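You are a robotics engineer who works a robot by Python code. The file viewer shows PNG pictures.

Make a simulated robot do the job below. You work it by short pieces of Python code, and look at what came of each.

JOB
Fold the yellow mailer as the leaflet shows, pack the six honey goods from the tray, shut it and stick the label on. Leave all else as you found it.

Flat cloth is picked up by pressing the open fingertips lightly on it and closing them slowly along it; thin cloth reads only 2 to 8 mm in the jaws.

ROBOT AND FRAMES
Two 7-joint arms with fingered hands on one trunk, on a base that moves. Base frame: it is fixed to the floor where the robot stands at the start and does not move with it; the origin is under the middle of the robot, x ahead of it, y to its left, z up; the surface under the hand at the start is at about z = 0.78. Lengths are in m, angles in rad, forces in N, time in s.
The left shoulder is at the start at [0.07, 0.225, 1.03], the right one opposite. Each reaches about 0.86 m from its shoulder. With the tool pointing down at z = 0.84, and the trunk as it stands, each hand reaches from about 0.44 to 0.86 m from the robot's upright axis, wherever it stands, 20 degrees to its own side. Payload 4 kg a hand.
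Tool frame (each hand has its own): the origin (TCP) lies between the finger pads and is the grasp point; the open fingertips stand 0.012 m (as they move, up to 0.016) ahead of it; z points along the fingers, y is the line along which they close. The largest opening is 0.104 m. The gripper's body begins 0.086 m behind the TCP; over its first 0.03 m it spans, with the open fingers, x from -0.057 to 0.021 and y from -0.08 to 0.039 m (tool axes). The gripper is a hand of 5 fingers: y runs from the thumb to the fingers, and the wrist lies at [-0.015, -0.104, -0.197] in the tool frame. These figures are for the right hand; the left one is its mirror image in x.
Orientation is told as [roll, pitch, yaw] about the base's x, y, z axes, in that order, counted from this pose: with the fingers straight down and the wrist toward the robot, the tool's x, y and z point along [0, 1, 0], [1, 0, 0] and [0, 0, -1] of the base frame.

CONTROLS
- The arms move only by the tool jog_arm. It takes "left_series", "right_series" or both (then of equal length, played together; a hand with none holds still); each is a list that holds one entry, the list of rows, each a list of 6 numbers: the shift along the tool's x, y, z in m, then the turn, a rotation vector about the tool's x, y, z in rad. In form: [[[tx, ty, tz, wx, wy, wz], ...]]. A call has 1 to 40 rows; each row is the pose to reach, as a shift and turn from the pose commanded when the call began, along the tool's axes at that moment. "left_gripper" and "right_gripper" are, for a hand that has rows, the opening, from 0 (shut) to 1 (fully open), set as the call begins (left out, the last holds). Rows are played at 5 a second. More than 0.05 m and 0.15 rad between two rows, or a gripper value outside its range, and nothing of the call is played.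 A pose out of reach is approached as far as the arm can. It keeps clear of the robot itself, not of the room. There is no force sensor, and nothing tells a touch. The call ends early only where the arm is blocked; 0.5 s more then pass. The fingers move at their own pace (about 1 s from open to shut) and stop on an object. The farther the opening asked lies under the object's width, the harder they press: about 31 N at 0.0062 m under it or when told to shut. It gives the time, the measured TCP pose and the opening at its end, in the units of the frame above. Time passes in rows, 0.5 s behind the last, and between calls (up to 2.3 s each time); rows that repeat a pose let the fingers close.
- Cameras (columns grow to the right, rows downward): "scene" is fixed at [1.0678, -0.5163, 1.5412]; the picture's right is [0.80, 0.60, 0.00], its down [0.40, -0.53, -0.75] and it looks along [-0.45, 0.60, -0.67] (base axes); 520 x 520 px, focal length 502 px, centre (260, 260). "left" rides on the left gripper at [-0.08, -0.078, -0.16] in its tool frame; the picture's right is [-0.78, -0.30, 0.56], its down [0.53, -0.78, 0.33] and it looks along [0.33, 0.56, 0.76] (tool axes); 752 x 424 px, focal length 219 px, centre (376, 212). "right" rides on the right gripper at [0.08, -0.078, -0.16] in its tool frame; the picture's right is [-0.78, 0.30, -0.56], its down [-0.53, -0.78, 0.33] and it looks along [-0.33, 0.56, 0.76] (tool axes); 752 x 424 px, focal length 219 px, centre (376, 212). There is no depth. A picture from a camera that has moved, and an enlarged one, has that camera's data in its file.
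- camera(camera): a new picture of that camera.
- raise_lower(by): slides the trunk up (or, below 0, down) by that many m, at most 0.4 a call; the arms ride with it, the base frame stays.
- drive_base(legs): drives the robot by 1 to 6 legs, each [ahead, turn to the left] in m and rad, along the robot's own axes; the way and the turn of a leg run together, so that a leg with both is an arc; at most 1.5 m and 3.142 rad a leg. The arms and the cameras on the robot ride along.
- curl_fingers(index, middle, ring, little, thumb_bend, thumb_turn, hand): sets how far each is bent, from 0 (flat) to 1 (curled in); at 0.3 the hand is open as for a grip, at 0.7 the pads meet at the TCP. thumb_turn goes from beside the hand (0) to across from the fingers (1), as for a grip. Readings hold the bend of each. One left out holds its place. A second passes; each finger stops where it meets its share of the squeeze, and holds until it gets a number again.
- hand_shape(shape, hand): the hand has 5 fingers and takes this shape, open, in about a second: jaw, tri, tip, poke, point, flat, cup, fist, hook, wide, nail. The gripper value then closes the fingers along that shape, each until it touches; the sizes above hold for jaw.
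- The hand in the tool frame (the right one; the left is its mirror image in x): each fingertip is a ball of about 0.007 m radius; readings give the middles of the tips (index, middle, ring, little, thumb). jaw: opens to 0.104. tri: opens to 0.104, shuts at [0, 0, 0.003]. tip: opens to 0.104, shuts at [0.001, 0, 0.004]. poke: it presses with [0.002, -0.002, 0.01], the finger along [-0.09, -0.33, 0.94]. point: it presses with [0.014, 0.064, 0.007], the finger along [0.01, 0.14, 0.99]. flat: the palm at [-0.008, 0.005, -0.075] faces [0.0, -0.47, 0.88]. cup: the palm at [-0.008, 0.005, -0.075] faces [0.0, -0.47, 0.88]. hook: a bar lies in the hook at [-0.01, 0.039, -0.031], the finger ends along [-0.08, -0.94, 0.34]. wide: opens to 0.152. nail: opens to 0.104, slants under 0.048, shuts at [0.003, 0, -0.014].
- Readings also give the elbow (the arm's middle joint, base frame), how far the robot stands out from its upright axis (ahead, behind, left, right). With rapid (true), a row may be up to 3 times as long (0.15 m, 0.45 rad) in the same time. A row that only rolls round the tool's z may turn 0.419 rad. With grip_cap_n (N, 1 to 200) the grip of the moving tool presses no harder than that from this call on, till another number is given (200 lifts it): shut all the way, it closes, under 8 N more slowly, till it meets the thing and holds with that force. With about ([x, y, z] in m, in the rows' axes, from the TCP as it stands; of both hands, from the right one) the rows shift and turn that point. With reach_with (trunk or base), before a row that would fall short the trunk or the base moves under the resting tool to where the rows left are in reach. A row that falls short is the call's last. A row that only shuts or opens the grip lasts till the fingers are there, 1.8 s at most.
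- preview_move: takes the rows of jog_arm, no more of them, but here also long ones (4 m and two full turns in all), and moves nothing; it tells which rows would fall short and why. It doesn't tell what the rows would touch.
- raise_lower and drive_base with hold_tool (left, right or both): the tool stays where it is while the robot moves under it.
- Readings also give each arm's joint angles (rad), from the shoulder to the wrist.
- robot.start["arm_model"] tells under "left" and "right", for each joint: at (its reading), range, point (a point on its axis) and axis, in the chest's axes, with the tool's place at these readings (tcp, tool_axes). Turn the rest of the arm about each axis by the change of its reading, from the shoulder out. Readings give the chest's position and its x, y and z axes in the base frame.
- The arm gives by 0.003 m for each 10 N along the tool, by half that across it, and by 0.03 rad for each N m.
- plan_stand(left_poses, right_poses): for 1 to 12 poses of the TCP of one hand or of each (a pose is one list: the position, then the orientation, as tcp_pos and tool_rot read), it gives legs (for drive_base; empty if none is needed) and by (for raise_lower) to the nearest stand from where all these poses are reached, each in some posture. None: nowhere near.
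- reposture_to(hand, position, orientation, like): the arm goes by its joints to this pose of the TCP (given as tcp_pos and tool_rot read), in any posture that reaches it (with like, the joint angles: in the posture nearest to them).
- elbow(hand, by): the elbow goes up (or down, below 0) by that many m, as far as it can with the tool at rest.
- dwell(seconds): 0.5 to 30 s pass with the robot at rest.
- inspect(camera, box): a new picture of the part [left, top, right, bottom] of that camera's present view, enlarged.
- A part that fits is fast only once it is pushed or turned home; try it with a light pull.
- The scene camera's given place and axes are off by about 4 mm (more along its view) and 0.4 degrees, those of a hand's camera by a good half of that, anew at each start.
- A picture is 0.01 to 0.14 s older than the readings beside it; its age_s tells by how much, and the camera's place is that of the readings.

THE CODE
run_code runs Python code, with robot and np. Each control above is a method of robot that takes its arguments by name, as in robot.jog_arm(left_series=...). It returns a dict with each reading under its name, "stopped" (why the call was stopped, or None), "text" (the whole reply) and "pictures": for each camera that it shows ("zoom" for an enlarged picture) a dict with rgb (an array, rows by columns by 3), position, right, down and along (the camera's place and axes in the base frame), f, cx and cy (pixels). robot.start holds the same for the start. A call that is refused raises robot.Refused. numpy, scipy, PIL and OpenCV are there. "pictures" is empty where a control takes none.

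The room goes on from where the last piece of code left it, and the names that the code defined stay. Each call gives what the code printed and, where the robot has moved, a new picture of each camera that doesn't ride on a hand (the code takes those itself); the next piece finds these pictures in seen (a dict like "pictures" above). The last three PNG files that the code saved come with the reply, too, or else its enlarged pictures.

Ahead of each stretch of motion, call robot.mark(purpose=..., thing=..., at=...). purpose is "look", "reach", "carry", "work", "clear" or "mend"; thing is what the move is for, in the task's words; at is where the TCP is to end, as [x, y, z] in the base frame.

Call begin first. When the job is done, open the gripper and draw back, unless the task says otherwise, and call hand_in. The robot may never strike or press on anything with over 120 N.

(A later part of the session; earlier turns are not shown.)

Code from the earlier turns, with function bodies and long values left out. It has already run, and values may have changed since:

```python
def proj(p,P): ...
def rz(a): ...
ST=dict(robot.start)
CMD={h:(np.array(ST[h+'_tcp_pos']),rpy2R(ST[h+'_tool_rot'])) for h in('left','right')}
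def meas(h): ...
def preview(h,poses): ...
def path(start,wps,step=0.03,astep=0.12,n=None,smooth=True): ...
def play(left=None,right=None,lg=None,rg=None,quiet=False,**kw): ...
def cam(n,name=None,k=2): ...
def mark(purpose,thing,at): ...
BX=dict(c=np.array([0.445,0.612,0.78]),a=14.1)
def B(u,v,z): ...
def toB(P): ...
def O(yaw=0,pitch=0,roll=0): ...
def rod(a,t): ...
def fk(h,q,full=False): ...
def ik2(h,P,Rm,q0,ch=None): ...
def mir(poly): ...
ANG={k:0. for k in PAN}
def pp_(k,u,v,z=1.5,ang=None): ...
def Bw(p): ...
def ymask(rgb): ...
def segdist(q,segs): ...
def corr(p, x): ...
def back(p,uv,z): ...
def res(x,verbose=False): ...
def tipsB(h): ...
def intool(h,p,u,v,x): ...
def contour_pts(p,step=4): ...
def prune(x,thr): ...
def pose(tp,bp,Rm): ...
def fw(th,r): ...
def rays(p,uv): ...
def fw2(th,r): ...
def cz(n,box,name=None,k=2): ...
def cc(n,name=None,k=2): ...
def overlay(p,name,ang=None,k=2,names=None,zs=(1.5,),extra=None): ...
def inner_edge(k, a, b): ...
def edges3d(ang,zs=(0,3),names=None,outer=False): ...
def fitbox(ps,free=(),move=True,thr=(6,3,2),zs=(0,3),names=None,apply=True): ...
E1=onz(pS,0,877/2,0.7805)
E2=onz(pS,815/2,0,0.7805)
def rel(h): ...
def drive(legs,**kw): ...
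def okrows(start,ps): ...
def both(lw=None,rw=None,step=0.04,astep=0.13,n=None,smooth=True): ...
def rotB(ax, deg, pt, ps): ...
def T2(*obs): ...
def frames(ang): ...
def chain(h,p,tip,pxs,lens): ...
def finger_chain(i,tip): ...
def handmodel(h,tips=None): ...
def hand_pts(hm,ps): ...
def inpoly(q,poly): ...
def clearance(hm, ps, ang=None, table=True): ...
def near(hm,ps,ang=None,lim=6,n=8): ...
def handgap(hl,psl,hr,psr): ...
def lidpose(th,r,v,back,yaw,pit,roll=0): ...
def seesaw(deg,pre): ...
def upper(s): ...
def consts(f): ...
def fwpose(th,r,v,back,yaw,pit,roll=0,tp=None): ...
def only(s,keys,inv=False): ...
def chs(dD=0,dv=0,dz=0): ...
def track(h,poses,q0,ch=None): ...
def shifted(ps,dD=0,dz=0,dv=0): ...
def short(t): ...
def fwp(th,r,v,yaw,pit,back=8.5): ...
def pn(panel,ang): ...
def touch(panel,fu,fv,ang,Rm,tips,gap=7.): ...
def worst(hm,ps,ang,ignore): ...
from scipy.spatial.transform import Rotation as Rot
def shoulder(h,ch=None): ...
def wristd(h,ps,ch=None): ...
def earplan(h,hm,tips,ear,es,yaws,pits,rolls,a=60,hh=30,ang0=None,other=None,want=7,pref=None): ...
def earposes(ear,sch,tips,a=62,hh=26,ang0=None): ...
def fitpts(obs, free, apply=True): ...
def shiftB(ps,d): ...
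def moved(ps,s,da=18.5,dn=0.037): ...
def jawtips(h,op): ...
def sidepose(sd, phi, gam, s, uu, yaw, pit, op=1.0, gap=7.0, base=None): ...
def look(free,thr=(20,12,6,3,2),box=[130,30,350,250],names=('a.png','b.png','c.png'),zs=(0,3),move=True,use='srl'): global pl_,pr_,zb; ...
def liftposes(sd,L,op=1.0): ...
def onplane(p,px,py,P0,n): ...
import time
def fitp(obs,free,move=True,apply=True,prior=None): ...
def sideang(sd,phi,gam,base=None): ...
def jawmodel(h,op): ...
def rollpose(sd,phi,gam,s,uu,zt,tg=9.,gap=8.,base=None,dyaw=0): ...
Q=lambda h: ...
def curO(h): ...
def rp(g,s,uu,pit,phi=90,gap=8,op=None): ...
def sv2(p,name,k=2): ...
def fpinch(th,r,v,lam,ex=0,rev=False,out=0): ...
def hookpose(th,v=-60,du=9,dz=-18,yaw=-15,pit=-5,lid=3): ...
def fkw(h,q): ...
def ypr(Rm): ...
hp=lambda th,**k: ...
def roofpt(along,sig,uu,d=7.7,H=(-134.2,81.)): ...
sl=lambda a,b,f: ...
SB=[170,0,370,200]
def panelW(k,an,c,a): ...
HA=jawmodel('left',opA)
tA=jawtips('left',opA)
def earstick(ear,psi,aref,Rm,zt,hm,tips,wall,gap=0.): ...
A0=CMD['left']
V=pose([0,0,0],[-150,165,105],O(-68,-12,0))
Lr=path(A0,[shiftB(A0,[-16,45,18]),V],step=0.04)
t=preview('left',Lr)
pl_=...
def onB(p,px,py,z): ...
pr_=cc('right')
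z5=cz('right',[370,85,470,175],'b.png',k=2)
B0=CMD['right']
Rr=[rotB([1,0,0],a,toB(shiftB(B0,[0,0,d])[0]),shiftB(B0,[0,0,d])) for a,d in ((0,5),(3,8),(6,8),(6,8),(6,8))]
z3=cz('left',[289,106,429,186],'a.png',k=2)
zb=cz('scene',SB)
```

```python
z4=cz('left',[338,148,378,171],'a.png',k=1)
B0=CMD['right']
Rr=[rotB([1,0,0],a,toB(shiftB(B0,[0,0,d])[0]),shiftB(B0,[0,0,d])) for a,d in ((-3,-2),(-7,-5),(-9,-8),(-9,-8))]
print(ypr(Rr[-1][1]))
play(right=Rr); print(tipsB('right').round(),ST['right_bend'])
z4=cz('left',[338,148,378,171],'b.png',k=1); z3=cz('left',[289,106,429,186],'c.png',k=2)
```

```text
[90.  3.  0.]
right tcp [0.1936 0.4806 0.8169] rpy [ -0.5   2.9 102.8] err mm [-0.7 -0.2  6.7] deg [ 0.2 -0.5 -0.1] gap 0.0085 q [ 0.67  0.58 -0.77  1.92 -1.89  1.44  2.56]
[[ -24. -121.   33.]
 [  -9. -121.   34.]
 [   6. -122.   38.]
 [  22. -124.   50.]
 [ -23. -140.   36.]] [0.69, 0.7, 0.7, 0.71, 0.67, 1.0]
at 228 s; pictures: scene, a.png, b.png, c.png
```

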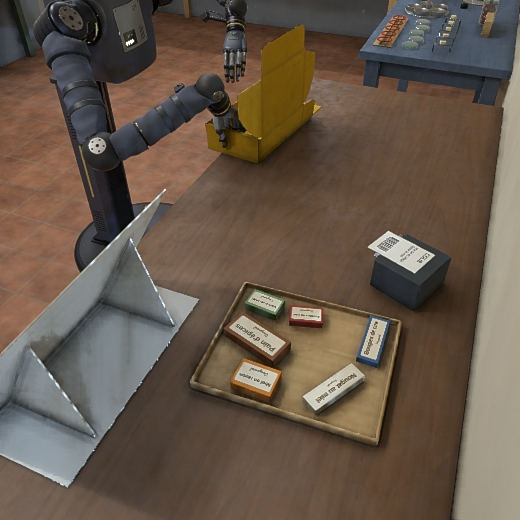

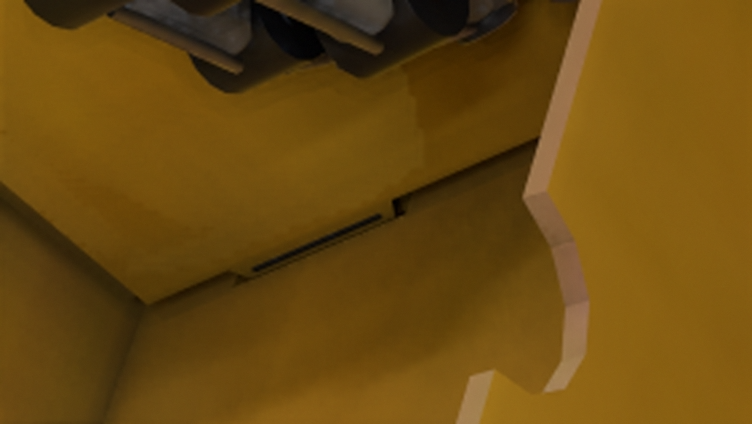

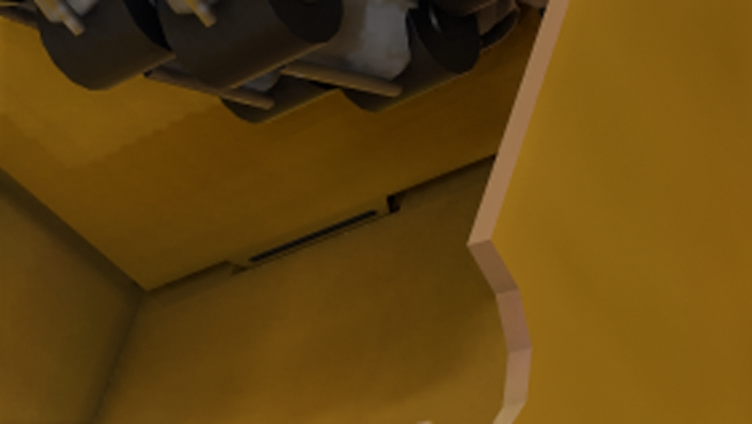

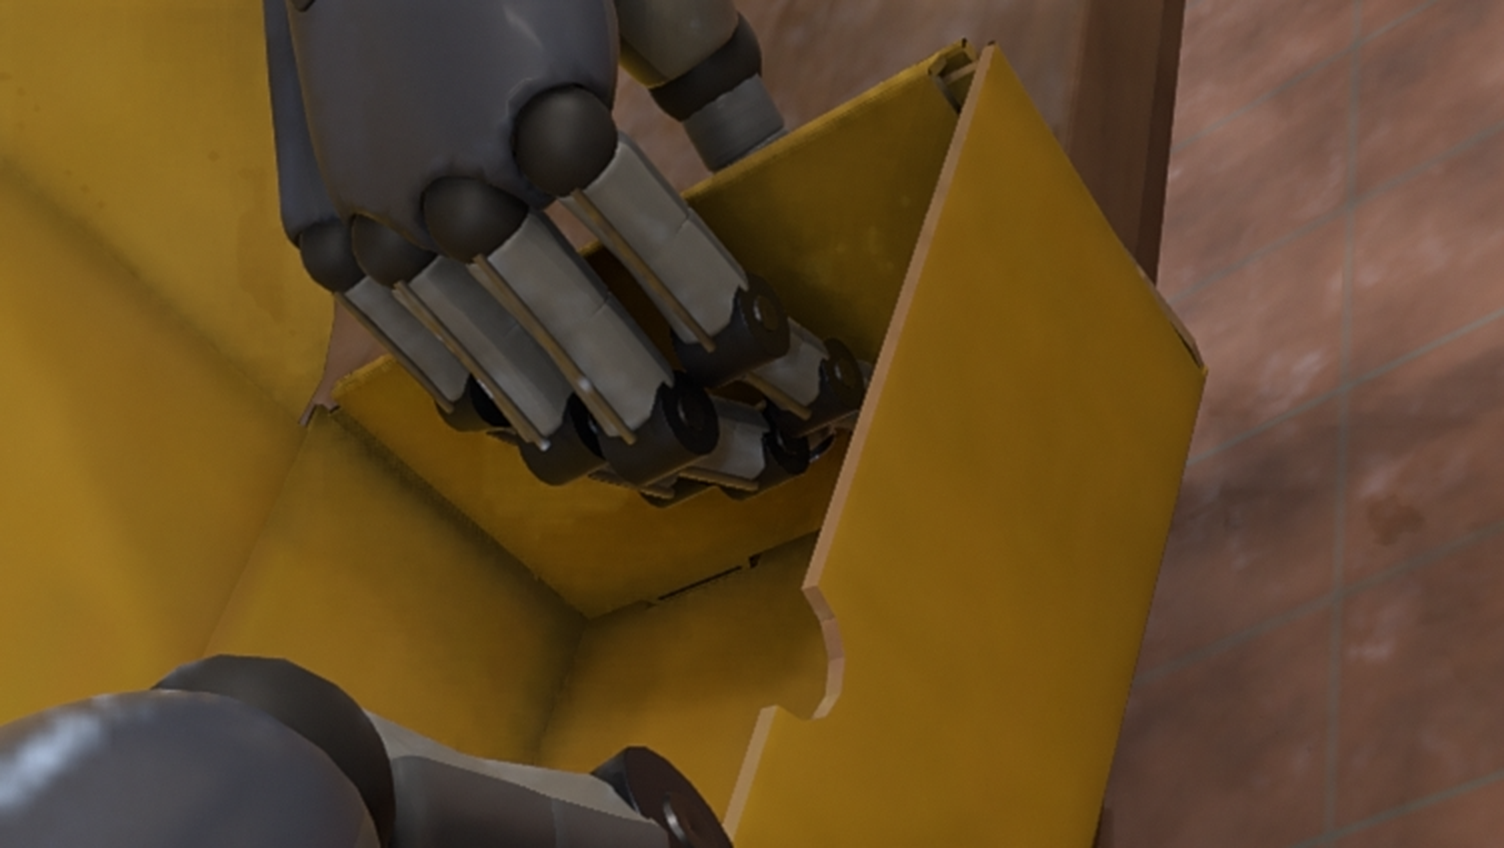

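```python
zb=cz('scene',SB); pr_=cc('right'); pl_=cc('left')
c=Bw([-20,-131,0]); da=-6.5
BX['c']=c+rz(da)@(BX['c']-c); BX['a']+=da
fitbox([zb,pr_,pl_],free=['front','back','lid','tuck','dustR'],thr=(15,10,6,3,2))
for p,n in zip((zb,pr_,pl_),('a.png','b.png','c.png')): overlay(p,n)
print(BX,tipsB('right').round(),toB(E1).round(),toB(E2).round(),toB(shoulder('left')).round())
HB=handmodel('right'); psB=meas('right')
res=[]
for op in (0.7,):
  hm=jawmodel('left',op); tt=jawtips('left',op)
  for i in (0,1):
    for uc in (-74,-66):
      for yaw in (-40,-55,-70,-85):
        for pit in (-55,-40,-20,0):
          for rol in (0,15,30):
            ps=pose(tt[i],[uc,-127.5,91],O(yaw,pit,rol))
            wd=wristd('left',ps)
            if wd<265: continue
            g=handgap(hm,ps,HB,psB)[0]
            if g<6: continue
            c=clearance(hm,ps,ANG,table=False); nm=('indexD','middleD')[i]
            w=min(v[0] for k,v in c.items() if not(k[0]==nm and k[1] in('stripR','inR','outR','earFR')))
            res.append((min(g,w+4),i,uc,yaw,pit,rol,g,round(w,1),round(wd)))
res.sort(reverse=True)
for x in res[:14]: print(np.round(x,1))
```

```text
fit dxy,da [ 2.21  2.12 -0.56] {'front': 95.7, 'back': 86.5, 'lid': 4.6, 'tuck': 0.6, 'dustR': 25.3} n [253, 165, 158] of [316, 306, 420] med 0.35
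{'c': array([0.2016, 0.6154, 0.7802]), 'a': np.float64(5.919347834211216)} [[ -26. -124.   33.]
 [ -12. -122.   34.]
 [   4. -121.   38.]
 [  20. -121.   50.]
 [ -23. -142.   36.]] [ -16. -272.    0.] [-95. 253.   0.] [-432.  111.  350.]
[ 10.7   0.  -74.  -40.  -55.   30.   13.    6.7 337. ]
[  9.    0.  -74.  -40.  -40.   30.    9.    6.7 291. ]
[  8.9   1.  -74.  -40.  -55.    0.   12.    4.9 323. ]
[  8.    1.  -74.  -40.  -40.    0.    8.    5.1 277. ]
[  7.9   1.  -74.  -40.  -55.   15.   16.    3.9 324. ]
[  7.9   1.  -66.  -40.  -55.   15.    8.    3.9 327. ]
[  7.1   1.  -74.  -40.  -40.   15.   13.    3.1 278. ]
[  7.   1. -74. -40. -55.  30.  19.   3. 346.]
[  7.   1. -66. -40. -55.  30.  12.   3. 348.]
[  6.4   1.  -74.  -55.  -55.   15.   12.    2.4 328. ]
[  6.    1.  -66.  -40.  -40.   15.    6.    3.1 282. ]
[  6.    0.  -74.  -40.  -55.   15.    6.    6.7 321. ]
[  5.6   1.  -74.  -55.  -55.   30.   16.    1.6 332. ]
[  5.6   1.  -66.  -55.  -55.   30.    9.    1.6 336. ]
at 228 s; pictures: a.png, b.png, c.png
```

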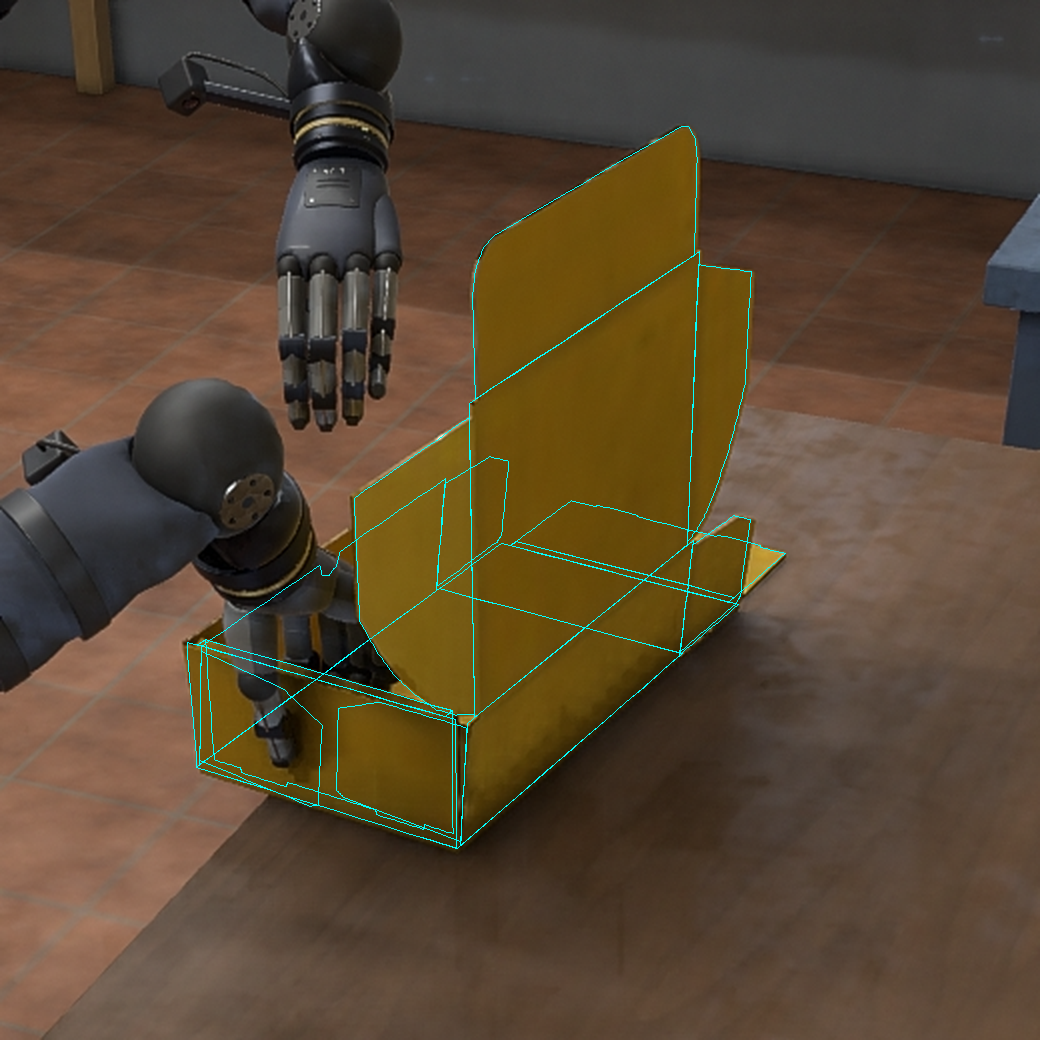

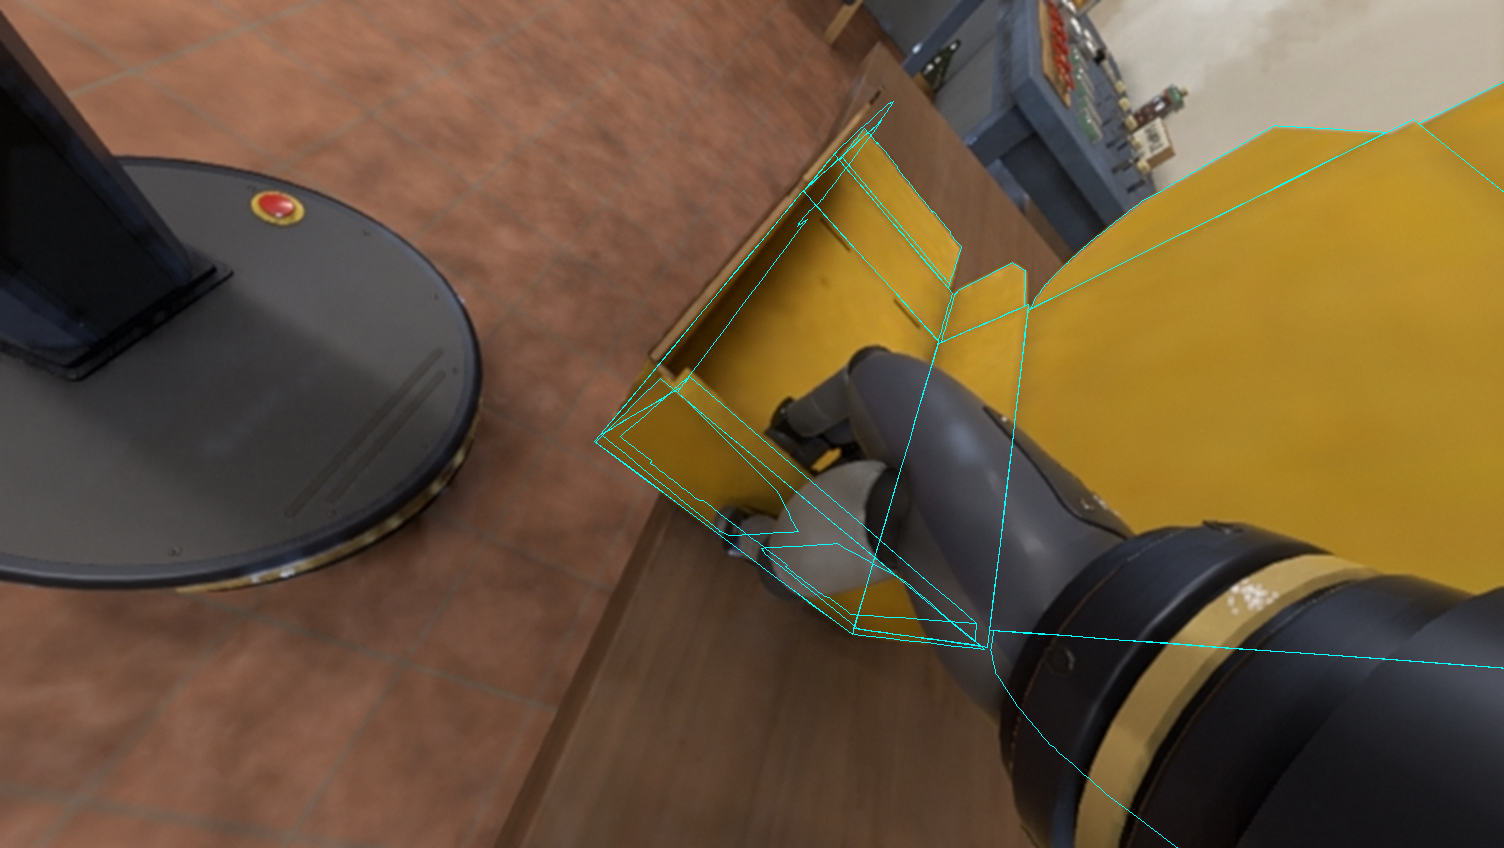

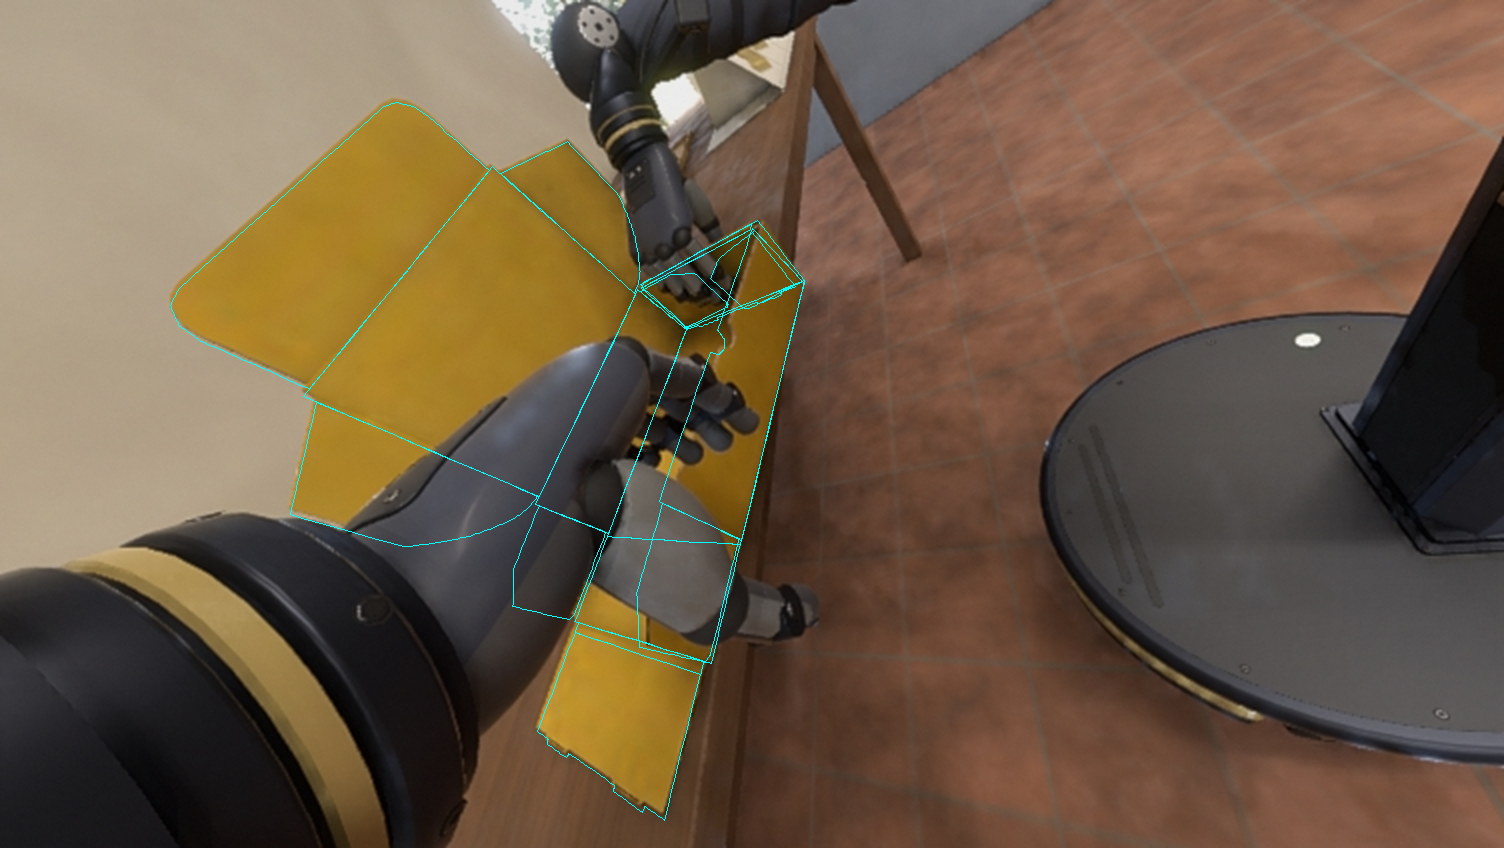

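```python
ANG['front']=88
eT=(E2-E1)[:2]; eT/=np.linalg.norm(eT); nT=np.array([eT[1],-eT[0]])   # into the table
aT=np.degrees(np.arctan2(nT[1],nT[0])); print('table yaw',aT)
def edge_u(v,c=None,a=None):
    c=BX['c'] if c is None else c; a=BX['a'] if a is None else a; R_=rz(a)[:2,:2]
    p=c[:2]+R_@np.array([0,v/1000]); return -((p-E1[:2])@nT)/(R_[:,0]@nT)*1000
a1=aT+10.5; pin=np.array([-22,-131,0]); Pw=Bw(pin)
for sh in np.arange(0.03,0.1,0.002):
    P1=Pw+np.r_[nT*sh-eT*0.0,0]; c1=P1-rz(a1)@pin/1000
    if edge_u(-131,c1,a1)<-94: break
print(sh,c1,a1,[round(edge_u(v,c1,a1)) for v in (-131,0,134,260,295)])
B0=meas('right'); B1=(P1+rz(a1-BX['a'])@(B0[0]-Pw)+[0,0,0.0005],rz(a1-BX['a'])@B0[1])
Rr=path(CMD['right'],[(B0[0],CMD['right'][1]),B1],step=0.015,astep=0.06,smooth=False)
t=preview('right',Rr); print(len(Rr),short(t),track('right',[B1],Q('right'))[0][0].round(2),wristd('right',B1))
BXs=dict(BX); BX.update(c=c1,a=a1)
print('A now',toB(CMD['left'][0]).round(),ypr(CMD['left'][1]),near(HA,CMD['left'],lim=30,n=3),'shoulder',toB(shoulder('left')).round())
res=[]
for i in (0,1):
    for uc in (-72,-64):
      for yaw in (-40,-55,-70):
        for pit in (-55,-40,-20,0):
          for rol in (0,15,30):
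            ps=pose(tA[i],[uc,-127.5,91],O(yaw,pit,rol))
            wd=wristd('left',ps)
            if wd<265: continue
            g=handgap(HA,ps,HB,B1)[0]
            if g<5: continue
            c=clearance(HA,ps,ANG,table=False); nm=('indexD','middleD')[i]
            w=min(v[0] for k,v in c.items() if not(k[0]==nm and k[1] in('stripR','inR','outR','earFR')))
            res.append((min(g,w+4),i,uc,yaw,pit,rol,g,round(w,1),round(wd)))
res.sort(reverse=True)
for x in res[:12]: print(np.round(x,1))
BX.update(BXs)
```

```text
table yaw 14.436066222514519
0.05600000000000002 [0.2122 0.6248 0.7802] 24.93606622251452 [-94, -70, -45, -22, -15]
6 every row is in reach [ 1.31  0.62 -1.53  1.56 -1.27  1.12  2.06] 482.87578727638584
A now [-143.  193.  105.] [-80. -12.   0.]  shoulder [-385.  242.  350.]
[ 11.    0.  -72.  -40.  -55.   30.   11.   12.4 400. ]
[  8.9   1.  -72.  -40.  -55.    0.   11.    4.9 357. ]
[  7.9   1.  -72.  -40.  -55.   15.   14.    3.9 378. ]
[  7.1   1.  -72.  -40.  -40.   15.   12.    3.1 340. ]
[  7.    0.  -72.  -40.  -40.   30.    7.   13.8 364. ]
[  7.   1. -64. -40. -55.  30.  10.   3. 415.]
[  7.   1. -72. -40. -55.  30.  18.   3. 414.]
[  6.4   1.  -72.  -55.  -55.   15.   10.    2.4 358. ]
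[  6.    1.  -64.  -40.  -55.   15.    6.    3.9 380. ]
[  6.    1.  -72.  -40.  -40.    0.    6.    5.1 318. ]
[  5.6   1.  -64.  -55.  -55.   30.    7.    1.6 382. ]
[  5.6   1.  -72.  -55.  -55.   30.   14.    1.6 380. ]
at 228 s; pictures: scene
```

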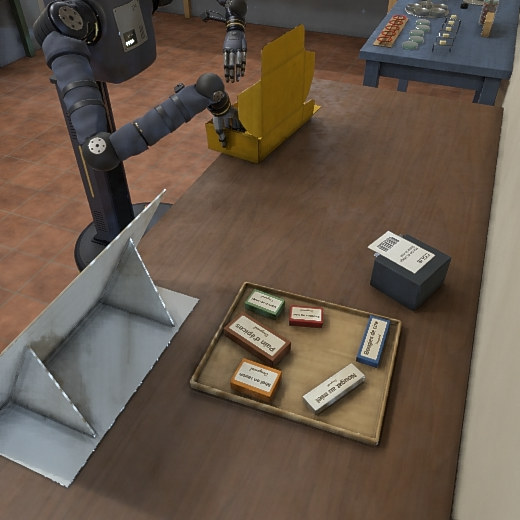

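```python
mark('carry','yellow mailer',Rr[-1][0])
play(right=Rr); BX.update(c=c1,a=a1)
zb=cz('scene',SB); pr_=cc('right'); pl_=cc('left')
fitbox([zb,pr_,pl_],free=['back','lid','tuck','dustR'],thr=(15,10,6,3,2))
for p,n in zip((zb,pr_,pl_),('a.png','b.png','c.png')): overlay(p,n)
print(BX,tipsB('right').round(),[round(edge_u(v)) for v in (-131,0,134,260,295)])
```

```text
right tcp [0.2471 0.4959 0.8185] rpy [ -0.2   3.1 121.9] err mm [-1.4  1.1  1.1] deg [-0.3  0.2  0. ] gap 0.0072 q [ 0.85  0.45 -0.82  1.57 -1.72  1.58  2.11]
fit dxy,da [ 8.4   0.28 -4.04] {'back': 85.8, 'lid': 4.5, 'tuck': 0.9, 'dustR': 26.8} n [252, 166, 219] of [315, 338, 440] med 0.45
{'c': array([0.2206, 0.6251, 0.7802]), 'a': np.float64(20.896488662891592)} [[ -30. -120.   34.]
 [ -12. -120.   36.]
 [   4. -119.   40.]
 [  19. -115.   51.]
 [ -23. -139.   37.]] [-92, -77, -62, -48, -44]
at 230 s; pictures: scene, a.png, b.png, c.png
```

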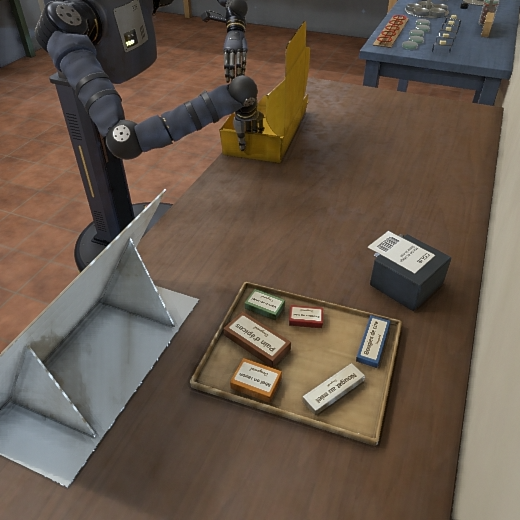

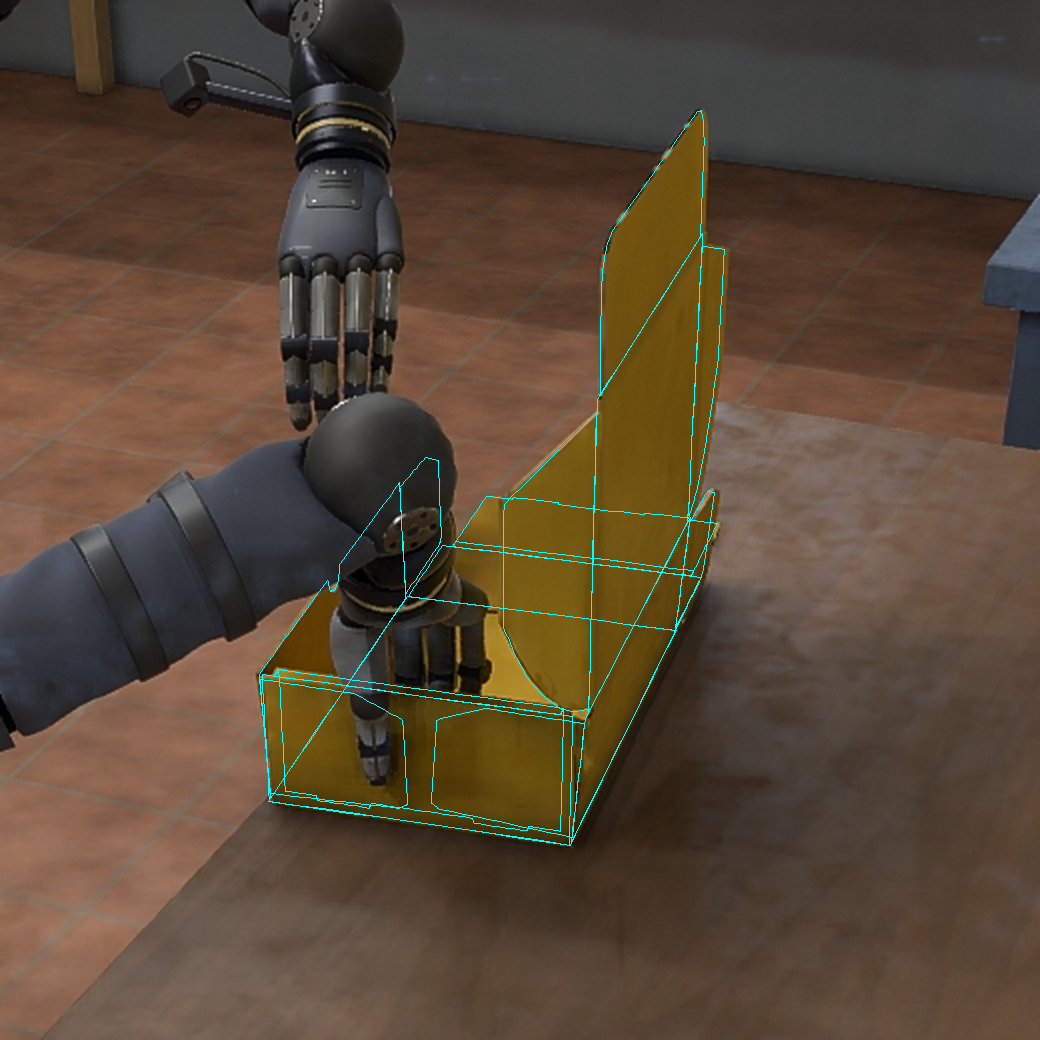

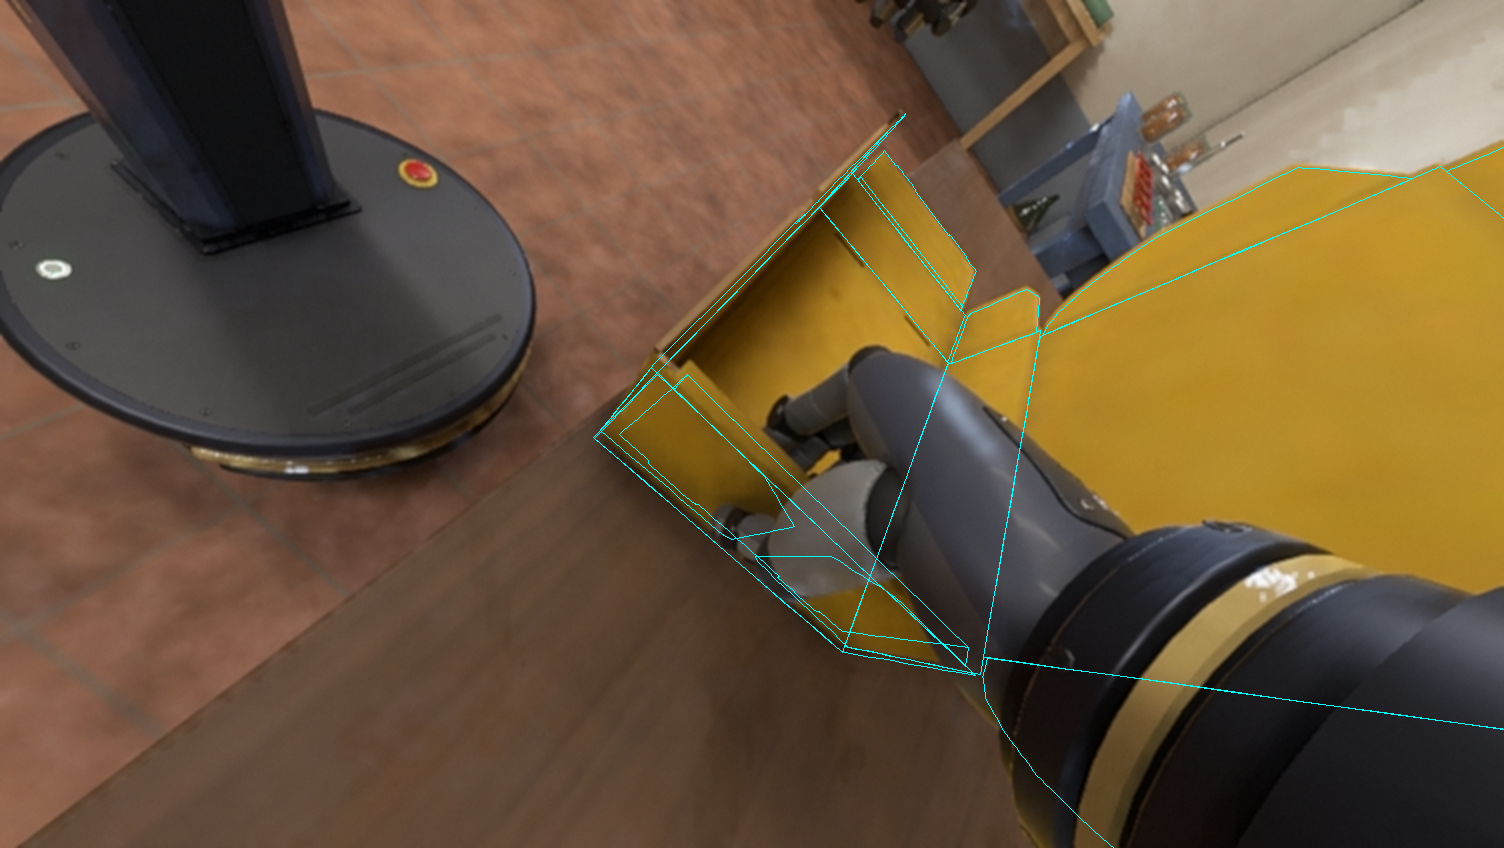

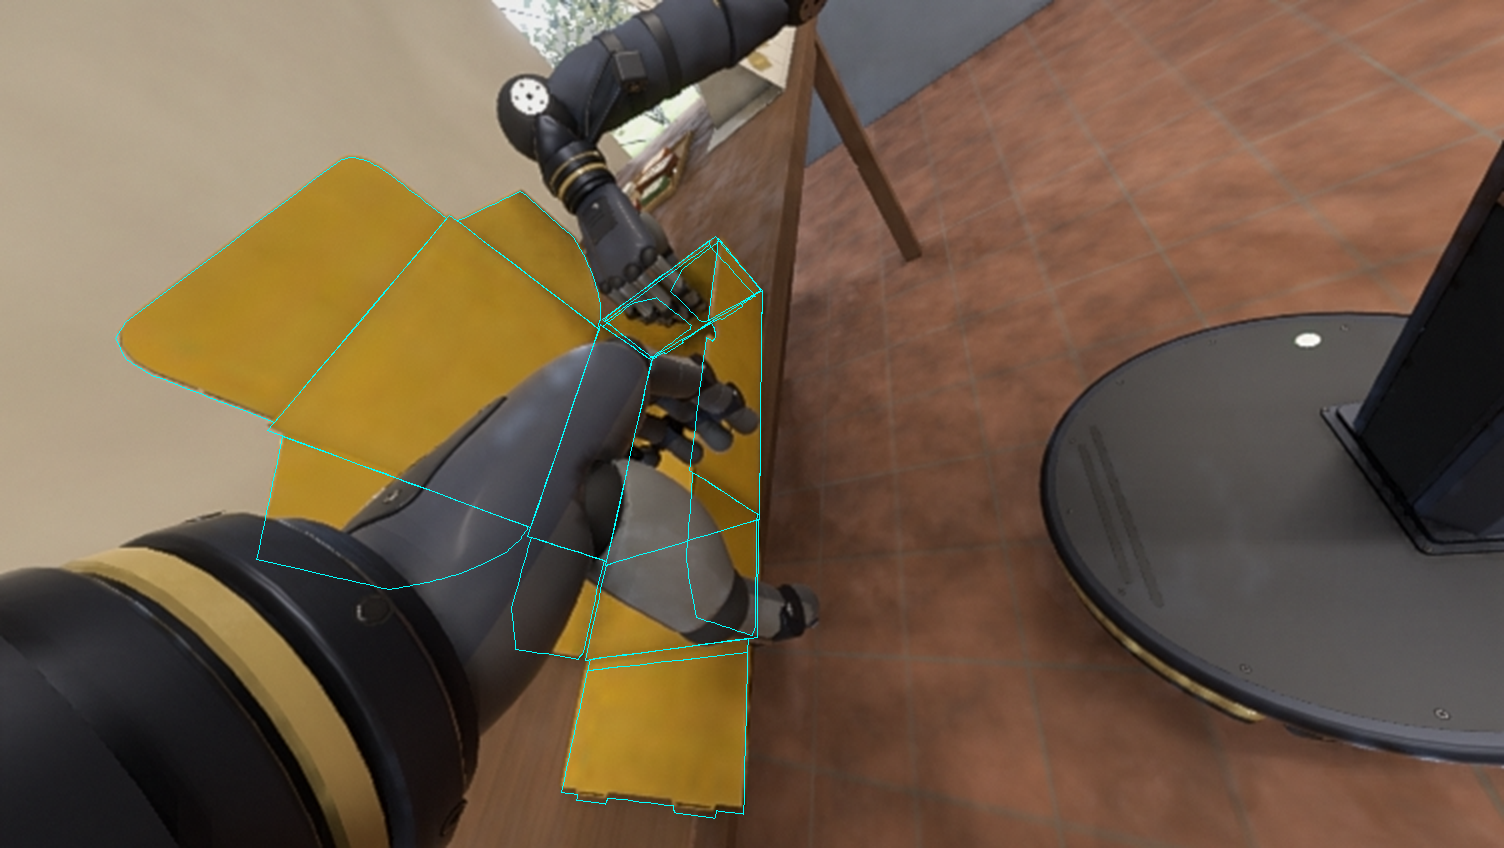

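```python
Pw=Bw([-23,-130,0]); B0=CMD['right']; da=6.5
B1=(Pw+rz(da)@(B0[0]-Pw),rz(da)@B0[1])
BX['c']=Pw+rz(da-0.7)@(BX['c']-Pw); BX['a']+=da-0.7
print([round(edge_u(v)) for v in (-131,0,134,260,295)])
HB=handmodel('right')
best=[]
for uc in (-72,-68):
  for yaw in (-35,-45,-55):
    for pit in (-55,-45):
      for rol in (20,30):
        ps=pose(tA[0],[uc,-127.5,91],O(yaw,pit,rol)); g=handgap(HA,ps,HB,B1)[0]
        c=clearance(HA,ps,ANG,table=False); w=min(v[0] for k,v in c.items() if not(k[0]=='indexD' and k[1] in('stripR','inR','outR','earFR')))
        best.append((min(g,w+2),uc,yaw,pit,rol,g,round(w,1),round(wristd('left',ps))))
best.sort(reverse=True); print(best[:6])
_,uc,yaw,pit,rol=best[0][:5]; RP=O(yaw,pit,rol)
hov=pose(tA[0],[uc-3,-122,105],RP)
A0=CMD['left']
Lr=path(A0,[pose(tA[0],[-125,-10,140],O(-60,-38,15)),pose(tA[0],[uc-15,-100,122],RP),hov],step=0.04)
Rr=path(B0,[B1],n=3)
for ps in Lr: print(toB(ps[0]).round(),near(HA,ps,lim=12,n=3),handgap(HA,ps,HB,B1)[0],round(wristd('left',ps)))
print(short(preview('left',Lr+[shiftB(hov,[3,-5,-24])])),short(preview('right',Rr)))
```

```text
[-94, -65, -36, -9, -1]
[(12, -72, -35, -55, 30, 12, np.float64(13.5), 421), (10, -72, -35, -45, 30, 10, np.float64(13.9), 396), (8, -68, -35, -55, 30, 8, np.float64(11.6), 422), (8, -72, -35, -55, 20, 8, np.float64(12.1), 395), (7, -72, -45, -55, 30, 7, np.float64(9.0), 395), (6, -68, -35, -45, 30, 6, np.float64(13.9), 397)]
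[-135.  165.  109.]  212 232
[-138.  132.  113.]  188 207
[-141.  102.  115.]  165 188
[-142.   74.  116.]  144 178
[-141.   49.  117.]  124 179
[-139.   26.  117.]  108 189
[-136.    7.  116.]  93 204
[-133.  -10.  114.]  80 226
[-130.  -24.  111.]  68 253
[-125.  -39.  106.]  56 287
[-119.  -56.   99.]  43 325
[-111.  -75.   92.]  29 368
[ -97. -102.   73.]  13 408
left hand would fall short: row 1, 2, 3, 4, 5, 6, 7, 8, 9, 10, 11, 12, 13, 14 (row 1: joint 4 at its end (1 is at the shoulder); short by 0.003 m and 0.017 rad; another posture of the arm reaches the last pose; with reach_with the robot looks for a place from which the rows are in reach) every row is in reach
at 230 s; pictures: scene
```

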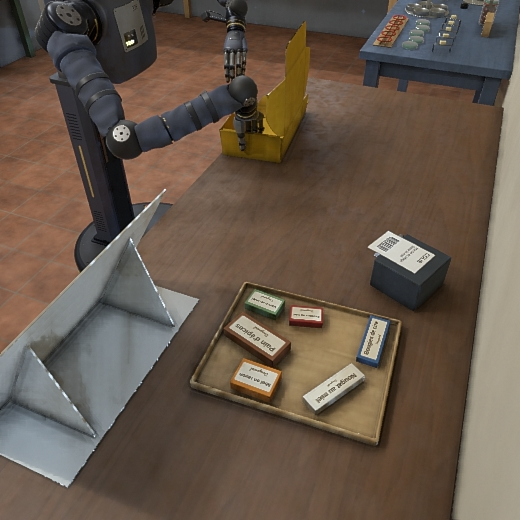

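```python
def autopath(h,hm,start,goal,ang,other=None,nvia=1,minc=10,seed=0,iters=250,wmin=268,wmax=620,pre=(),post=(),skip=0,skipend=0,spread=0.06):
    rng=np.random.default_rng(seed)
    a=pre[-1] if pre else start; b=post[0] if post else goal
    base=[sl(a,b,(i+1)/(nvia+1)) for i in range(nvia)]
    def mk(x):
        return [(p[0]+x[i,:3],Rot.from_rotvec(x[i,3:]).as_matrix()@p[1]) for i,p in enumerate(base)]
    def cost(x):
        s=path(start,list(pre)+mk(x)+list(post)+[goal],step=0.04,astep=0.14); c=len(s)*1.0+np.abs(x[:,:3]).sum()*8+np.abs(x[:,3:]).sum()*1.5
        for j,p in enumerate(s):
            w=wristd(h,p); c+=max(0,wmin-w)*0.5+max(0,w-wmax)*0.5
            if j<skip or j>=len(s)-skipend: continue
            g=min(v[0] for v in clearance(hm,p,ang).values())
            if other: g=min(g,handgap(hm,p,other[0],other[1])[0])
            c+=max(0,minc-g)*1.5
        return c,s
    x=np.zeros((nvia,6)); cb,sb=cost(x)
    for it in range(iters):
        sg=1-0.85*it/iters
        y=x+rng.normal(size=x.shape)*np.r_[[spread]*3,[0.3]*3]*sg*(rng.random(x.shape)<0.5)
        c,s=cost(y)
        if c<cb: x,cb,sb=y,c,s
    return sb,cb
t0=time.time()
Lr,cb=autopath('left',HA,A0,hov,ANG,other=(HB,B1),nvia=2,minc=11,iters=260)
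print(time.time()-t0,cb)
for ps in Lr: print(toB(ps[0]).round(),ypr(ps[1]),near(HA,ps,lim=14,n=3),handgap(HA,ps,HB,B1)[0],round(wristd('left',ps)))
print(okrows(A0,Lr),short(preview('left',Lr+[shiftB(hov,[3,-5,-24])])))
```

```text
47.06099534034729 18.17986313092715
[-122.  185.  102.] [-77. -18.  -3.]  227 271
[-116.  168.   98.] [-72. -24.  -6.]  214 279
[-111.  150.   95.] [-66. -30. -10.]  199 284
[-108.  130.   92.] [-59. -35. -15.]  184 288
[-107.  109.   89.] [-52. -40. -21.]  167 292
[-109.   87.   85.] [-46. -44. -24.]  149 289
[-117.   56.   82.] [-44. -48. -18.]  125 273
[-130.   17.   78.] [-43. -51. -11.]  100 270
[-145.  -23.   74.] [-43. -55.  -5.]  82 284
[-156.  -59.   70.] [-44. -58.   3.]  74 312
[-162.  -86.   68.] [-45. -62.  11.]  75 346
[-157.  -97.   67.] [-47. -64.  20.]  72 373
[-143. -102.   68.] [-43. -61.  23.]  58 382
[-123. -105.   70.] [-39. -58.  26.]  38 395
[ -97. -102.   73.] [-35. -55.  30.]  13 408
True left hand would fall short: row 4, 5, 6, 7, 8, 9, 10, 11, 12, 13, 14, 15, 16 (row 4: joint 5 at its end (1 is at the shoulder); short by 0.017 m and 0.105 rad; another posture of the arm reaches the last pose; with reach_with the robot looks for a place from which the rows are in reach)
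at 230 s; pictures: scene
```

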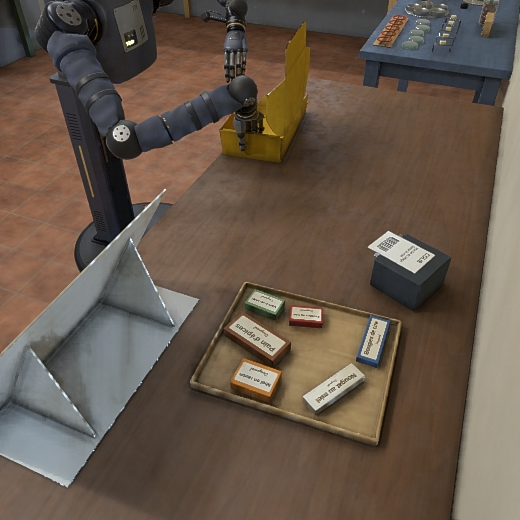

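```python
for seed in ([0.8,0.5,-1.2,1.8,1.0,-0.8,0.3],[0.3,0.2,-1.0,1.8,2.4,0.8,-1.5],Q('left')):
    q,e,el=ik2('left',hov[0],hov[1],np.array(seed)); print(q.round(2),round(e,4),toB(el).round())
cands={}
for nm,W in {'a':[pose(tA[0],[-70,60,150],O(-85,-15,0)),pose(tA[0],[-75,-60,150],O(-65,-20,22)),pose(tA[0],[uc-10,-105,135],O(-45,-40,30))],
             'b':[pose(tA[0],[-60,50,150],O(-85,-20,5)),pose(tA[0],[-70,-60,165],O(-70,-35,22)),pose(tA[0],[uc-18,-110,140],O(-45,-50,30))],
             'c':[pose(tA[0],[-60,50,150],O(-90,-10,0)),pose(tA[0],[-85,-90,150],O(-80,-15,25)),pose(tA[0],[uc-25,-125,130],O(-55,-35,35))]}.items():
    s=path(A0,W+[hov],step=0.04); cands[nm]=s
    print(nm,len(s),[round(wristd('left',p)) for p in s],[handgap(HA,p,HB,B1)[0] for p in s],[near(HA,p,lim=10,n=1) for p in s])
    print('   ',short(preview('left',s+[shiftB(hov,[3,-5,-24])])))
```

```text
[ 0.04  0.05 -1.22  1.89 -1.52 -1.24  1.  ] 0.0 [-353.  246.   20.]
[-0.01  0.03 -1.18  1.89  1.59  1.18 -2.14] 0.0 [-369.  244.   19.]
[-0.01  0.03 -1.18  1.89  1.59  1.18 -2.14] 0.0 [-369.  244.   19.]
a 16 [278, 296, 308, 289, 266, 247, 234, 231, 233, 242, 257, 279, 305, 335, 369, 408] [201, 168, 142, 120, 99, 78, 60, 47, 39, 33, 29, 26, 22, 18, 13, 13] ['', '', '', '', '', '', '', '', '', '', '', '', '', '', '', '']
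    left hand would fall short: row 8, 9, 10, 11, 12 (row 8: joint 4 at its end (1 is at the shoulder); short by 0.019 m and 0.105 rad; another posture of the arm reaches the last pose; with reach_with the robot looks for a place from which the rows are in reach)
b 15 [277, 293, 303, 292, 271, 253, 241, 234, 235, 246, 266, 292, 322, 359, 408] [201, 166, 139, 118, 96, 75, 60, 50, 44, 40, 37, 33, 30, 23, 13] ['', '', '', '', '', '', '', '', '', '', '', '', '', '', '']
    every row is in reach
c 17 [285, 310, 330, 322, 297, 277, 265, 257, 254, 258, 269, 285, 304, 324, 349, 377, 408] [201, 166, 136, 111, 81, 53, 33, 29, 29, 30, 31, 31, 30, 28, 22, 17, 13] ['', '', '', '', '', '', '', '', '', '', '', '', '', '', '', '', '']
    every row is in reach
at 230 s; pictures: scene
```

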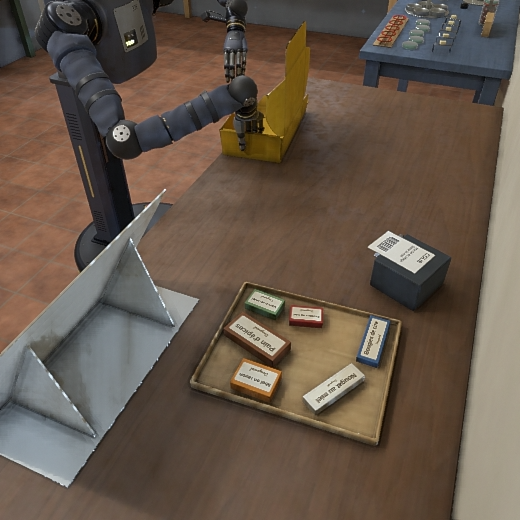

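```python
Lr=cands['c']
mark('reach','yellow mailer right wall top',Lr[-1][0])
play(left=Lr,right=Rr)
zb=cz('scene',SB); pr_=cc('right'); pl_=cc('left')
fitbox([zb,pr_,pl_],free=['back','lid','tuck','dustR'],thr=(10,6,3,2))
for p,n in zip((zb,pr_,pl_),('a.png','b.png','c.png')): overlay(p,n,extra=tipsB('left'))
print(BX,tipsB('right').round(),tipsB('left').round(),[round(edge_u(v)) for v in (-131,0,134,260,295)])
```

```text
left tcp [0.1686 0.4865 0.8506] rpy [ 29.8 -54.9  -8.1] err mm [ 1.8 -0.7 -2.3] deg [-0.1  0.1 -0. ] gap 0.0712 q [ 0.71  0.09 -1.82  1.88 -1.01 -1.91  1.22]
right tcp [0.2471 0.4945 0.8177] rpy [ -0.7   2.9 128.3] err mm [-1.5 -0.7  0.3] deg [ 0.1 -0.1 -0.1] gap 0.0062 q [ 0.86  0.43 -0.83  1.52 -1.7   1.63  2.  ]
fit dxy,da [-2.34 -0.23  0.5 ] {'back': 83.6, 'lid': 6.8, 'tuck': -1.2, 'dustR': 23.5} n [180, 61, 48] of [238, 309, 199] med 0.41
{'c': array([0.2053, 0.6217, 0.7802]), 'a': np.float64(27.196150955637606)} [[ -30. -125.   33.]
 [ -11. -122.   35.]
 [   5. -120.   38.]
 [  20. -117.   51.]
 [ -19. -142.   36.]] [[ -73. -123.  102.]
 [ -68. -108.  108.]
 [ -68.  -93.  114.]
 [ -76.  -78.  127.]
 [-113.  -89.   33.]] [-93, -63, -32, -4, 4]
at 234 s; pictures: scene, a.png, b.png, c.png
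```

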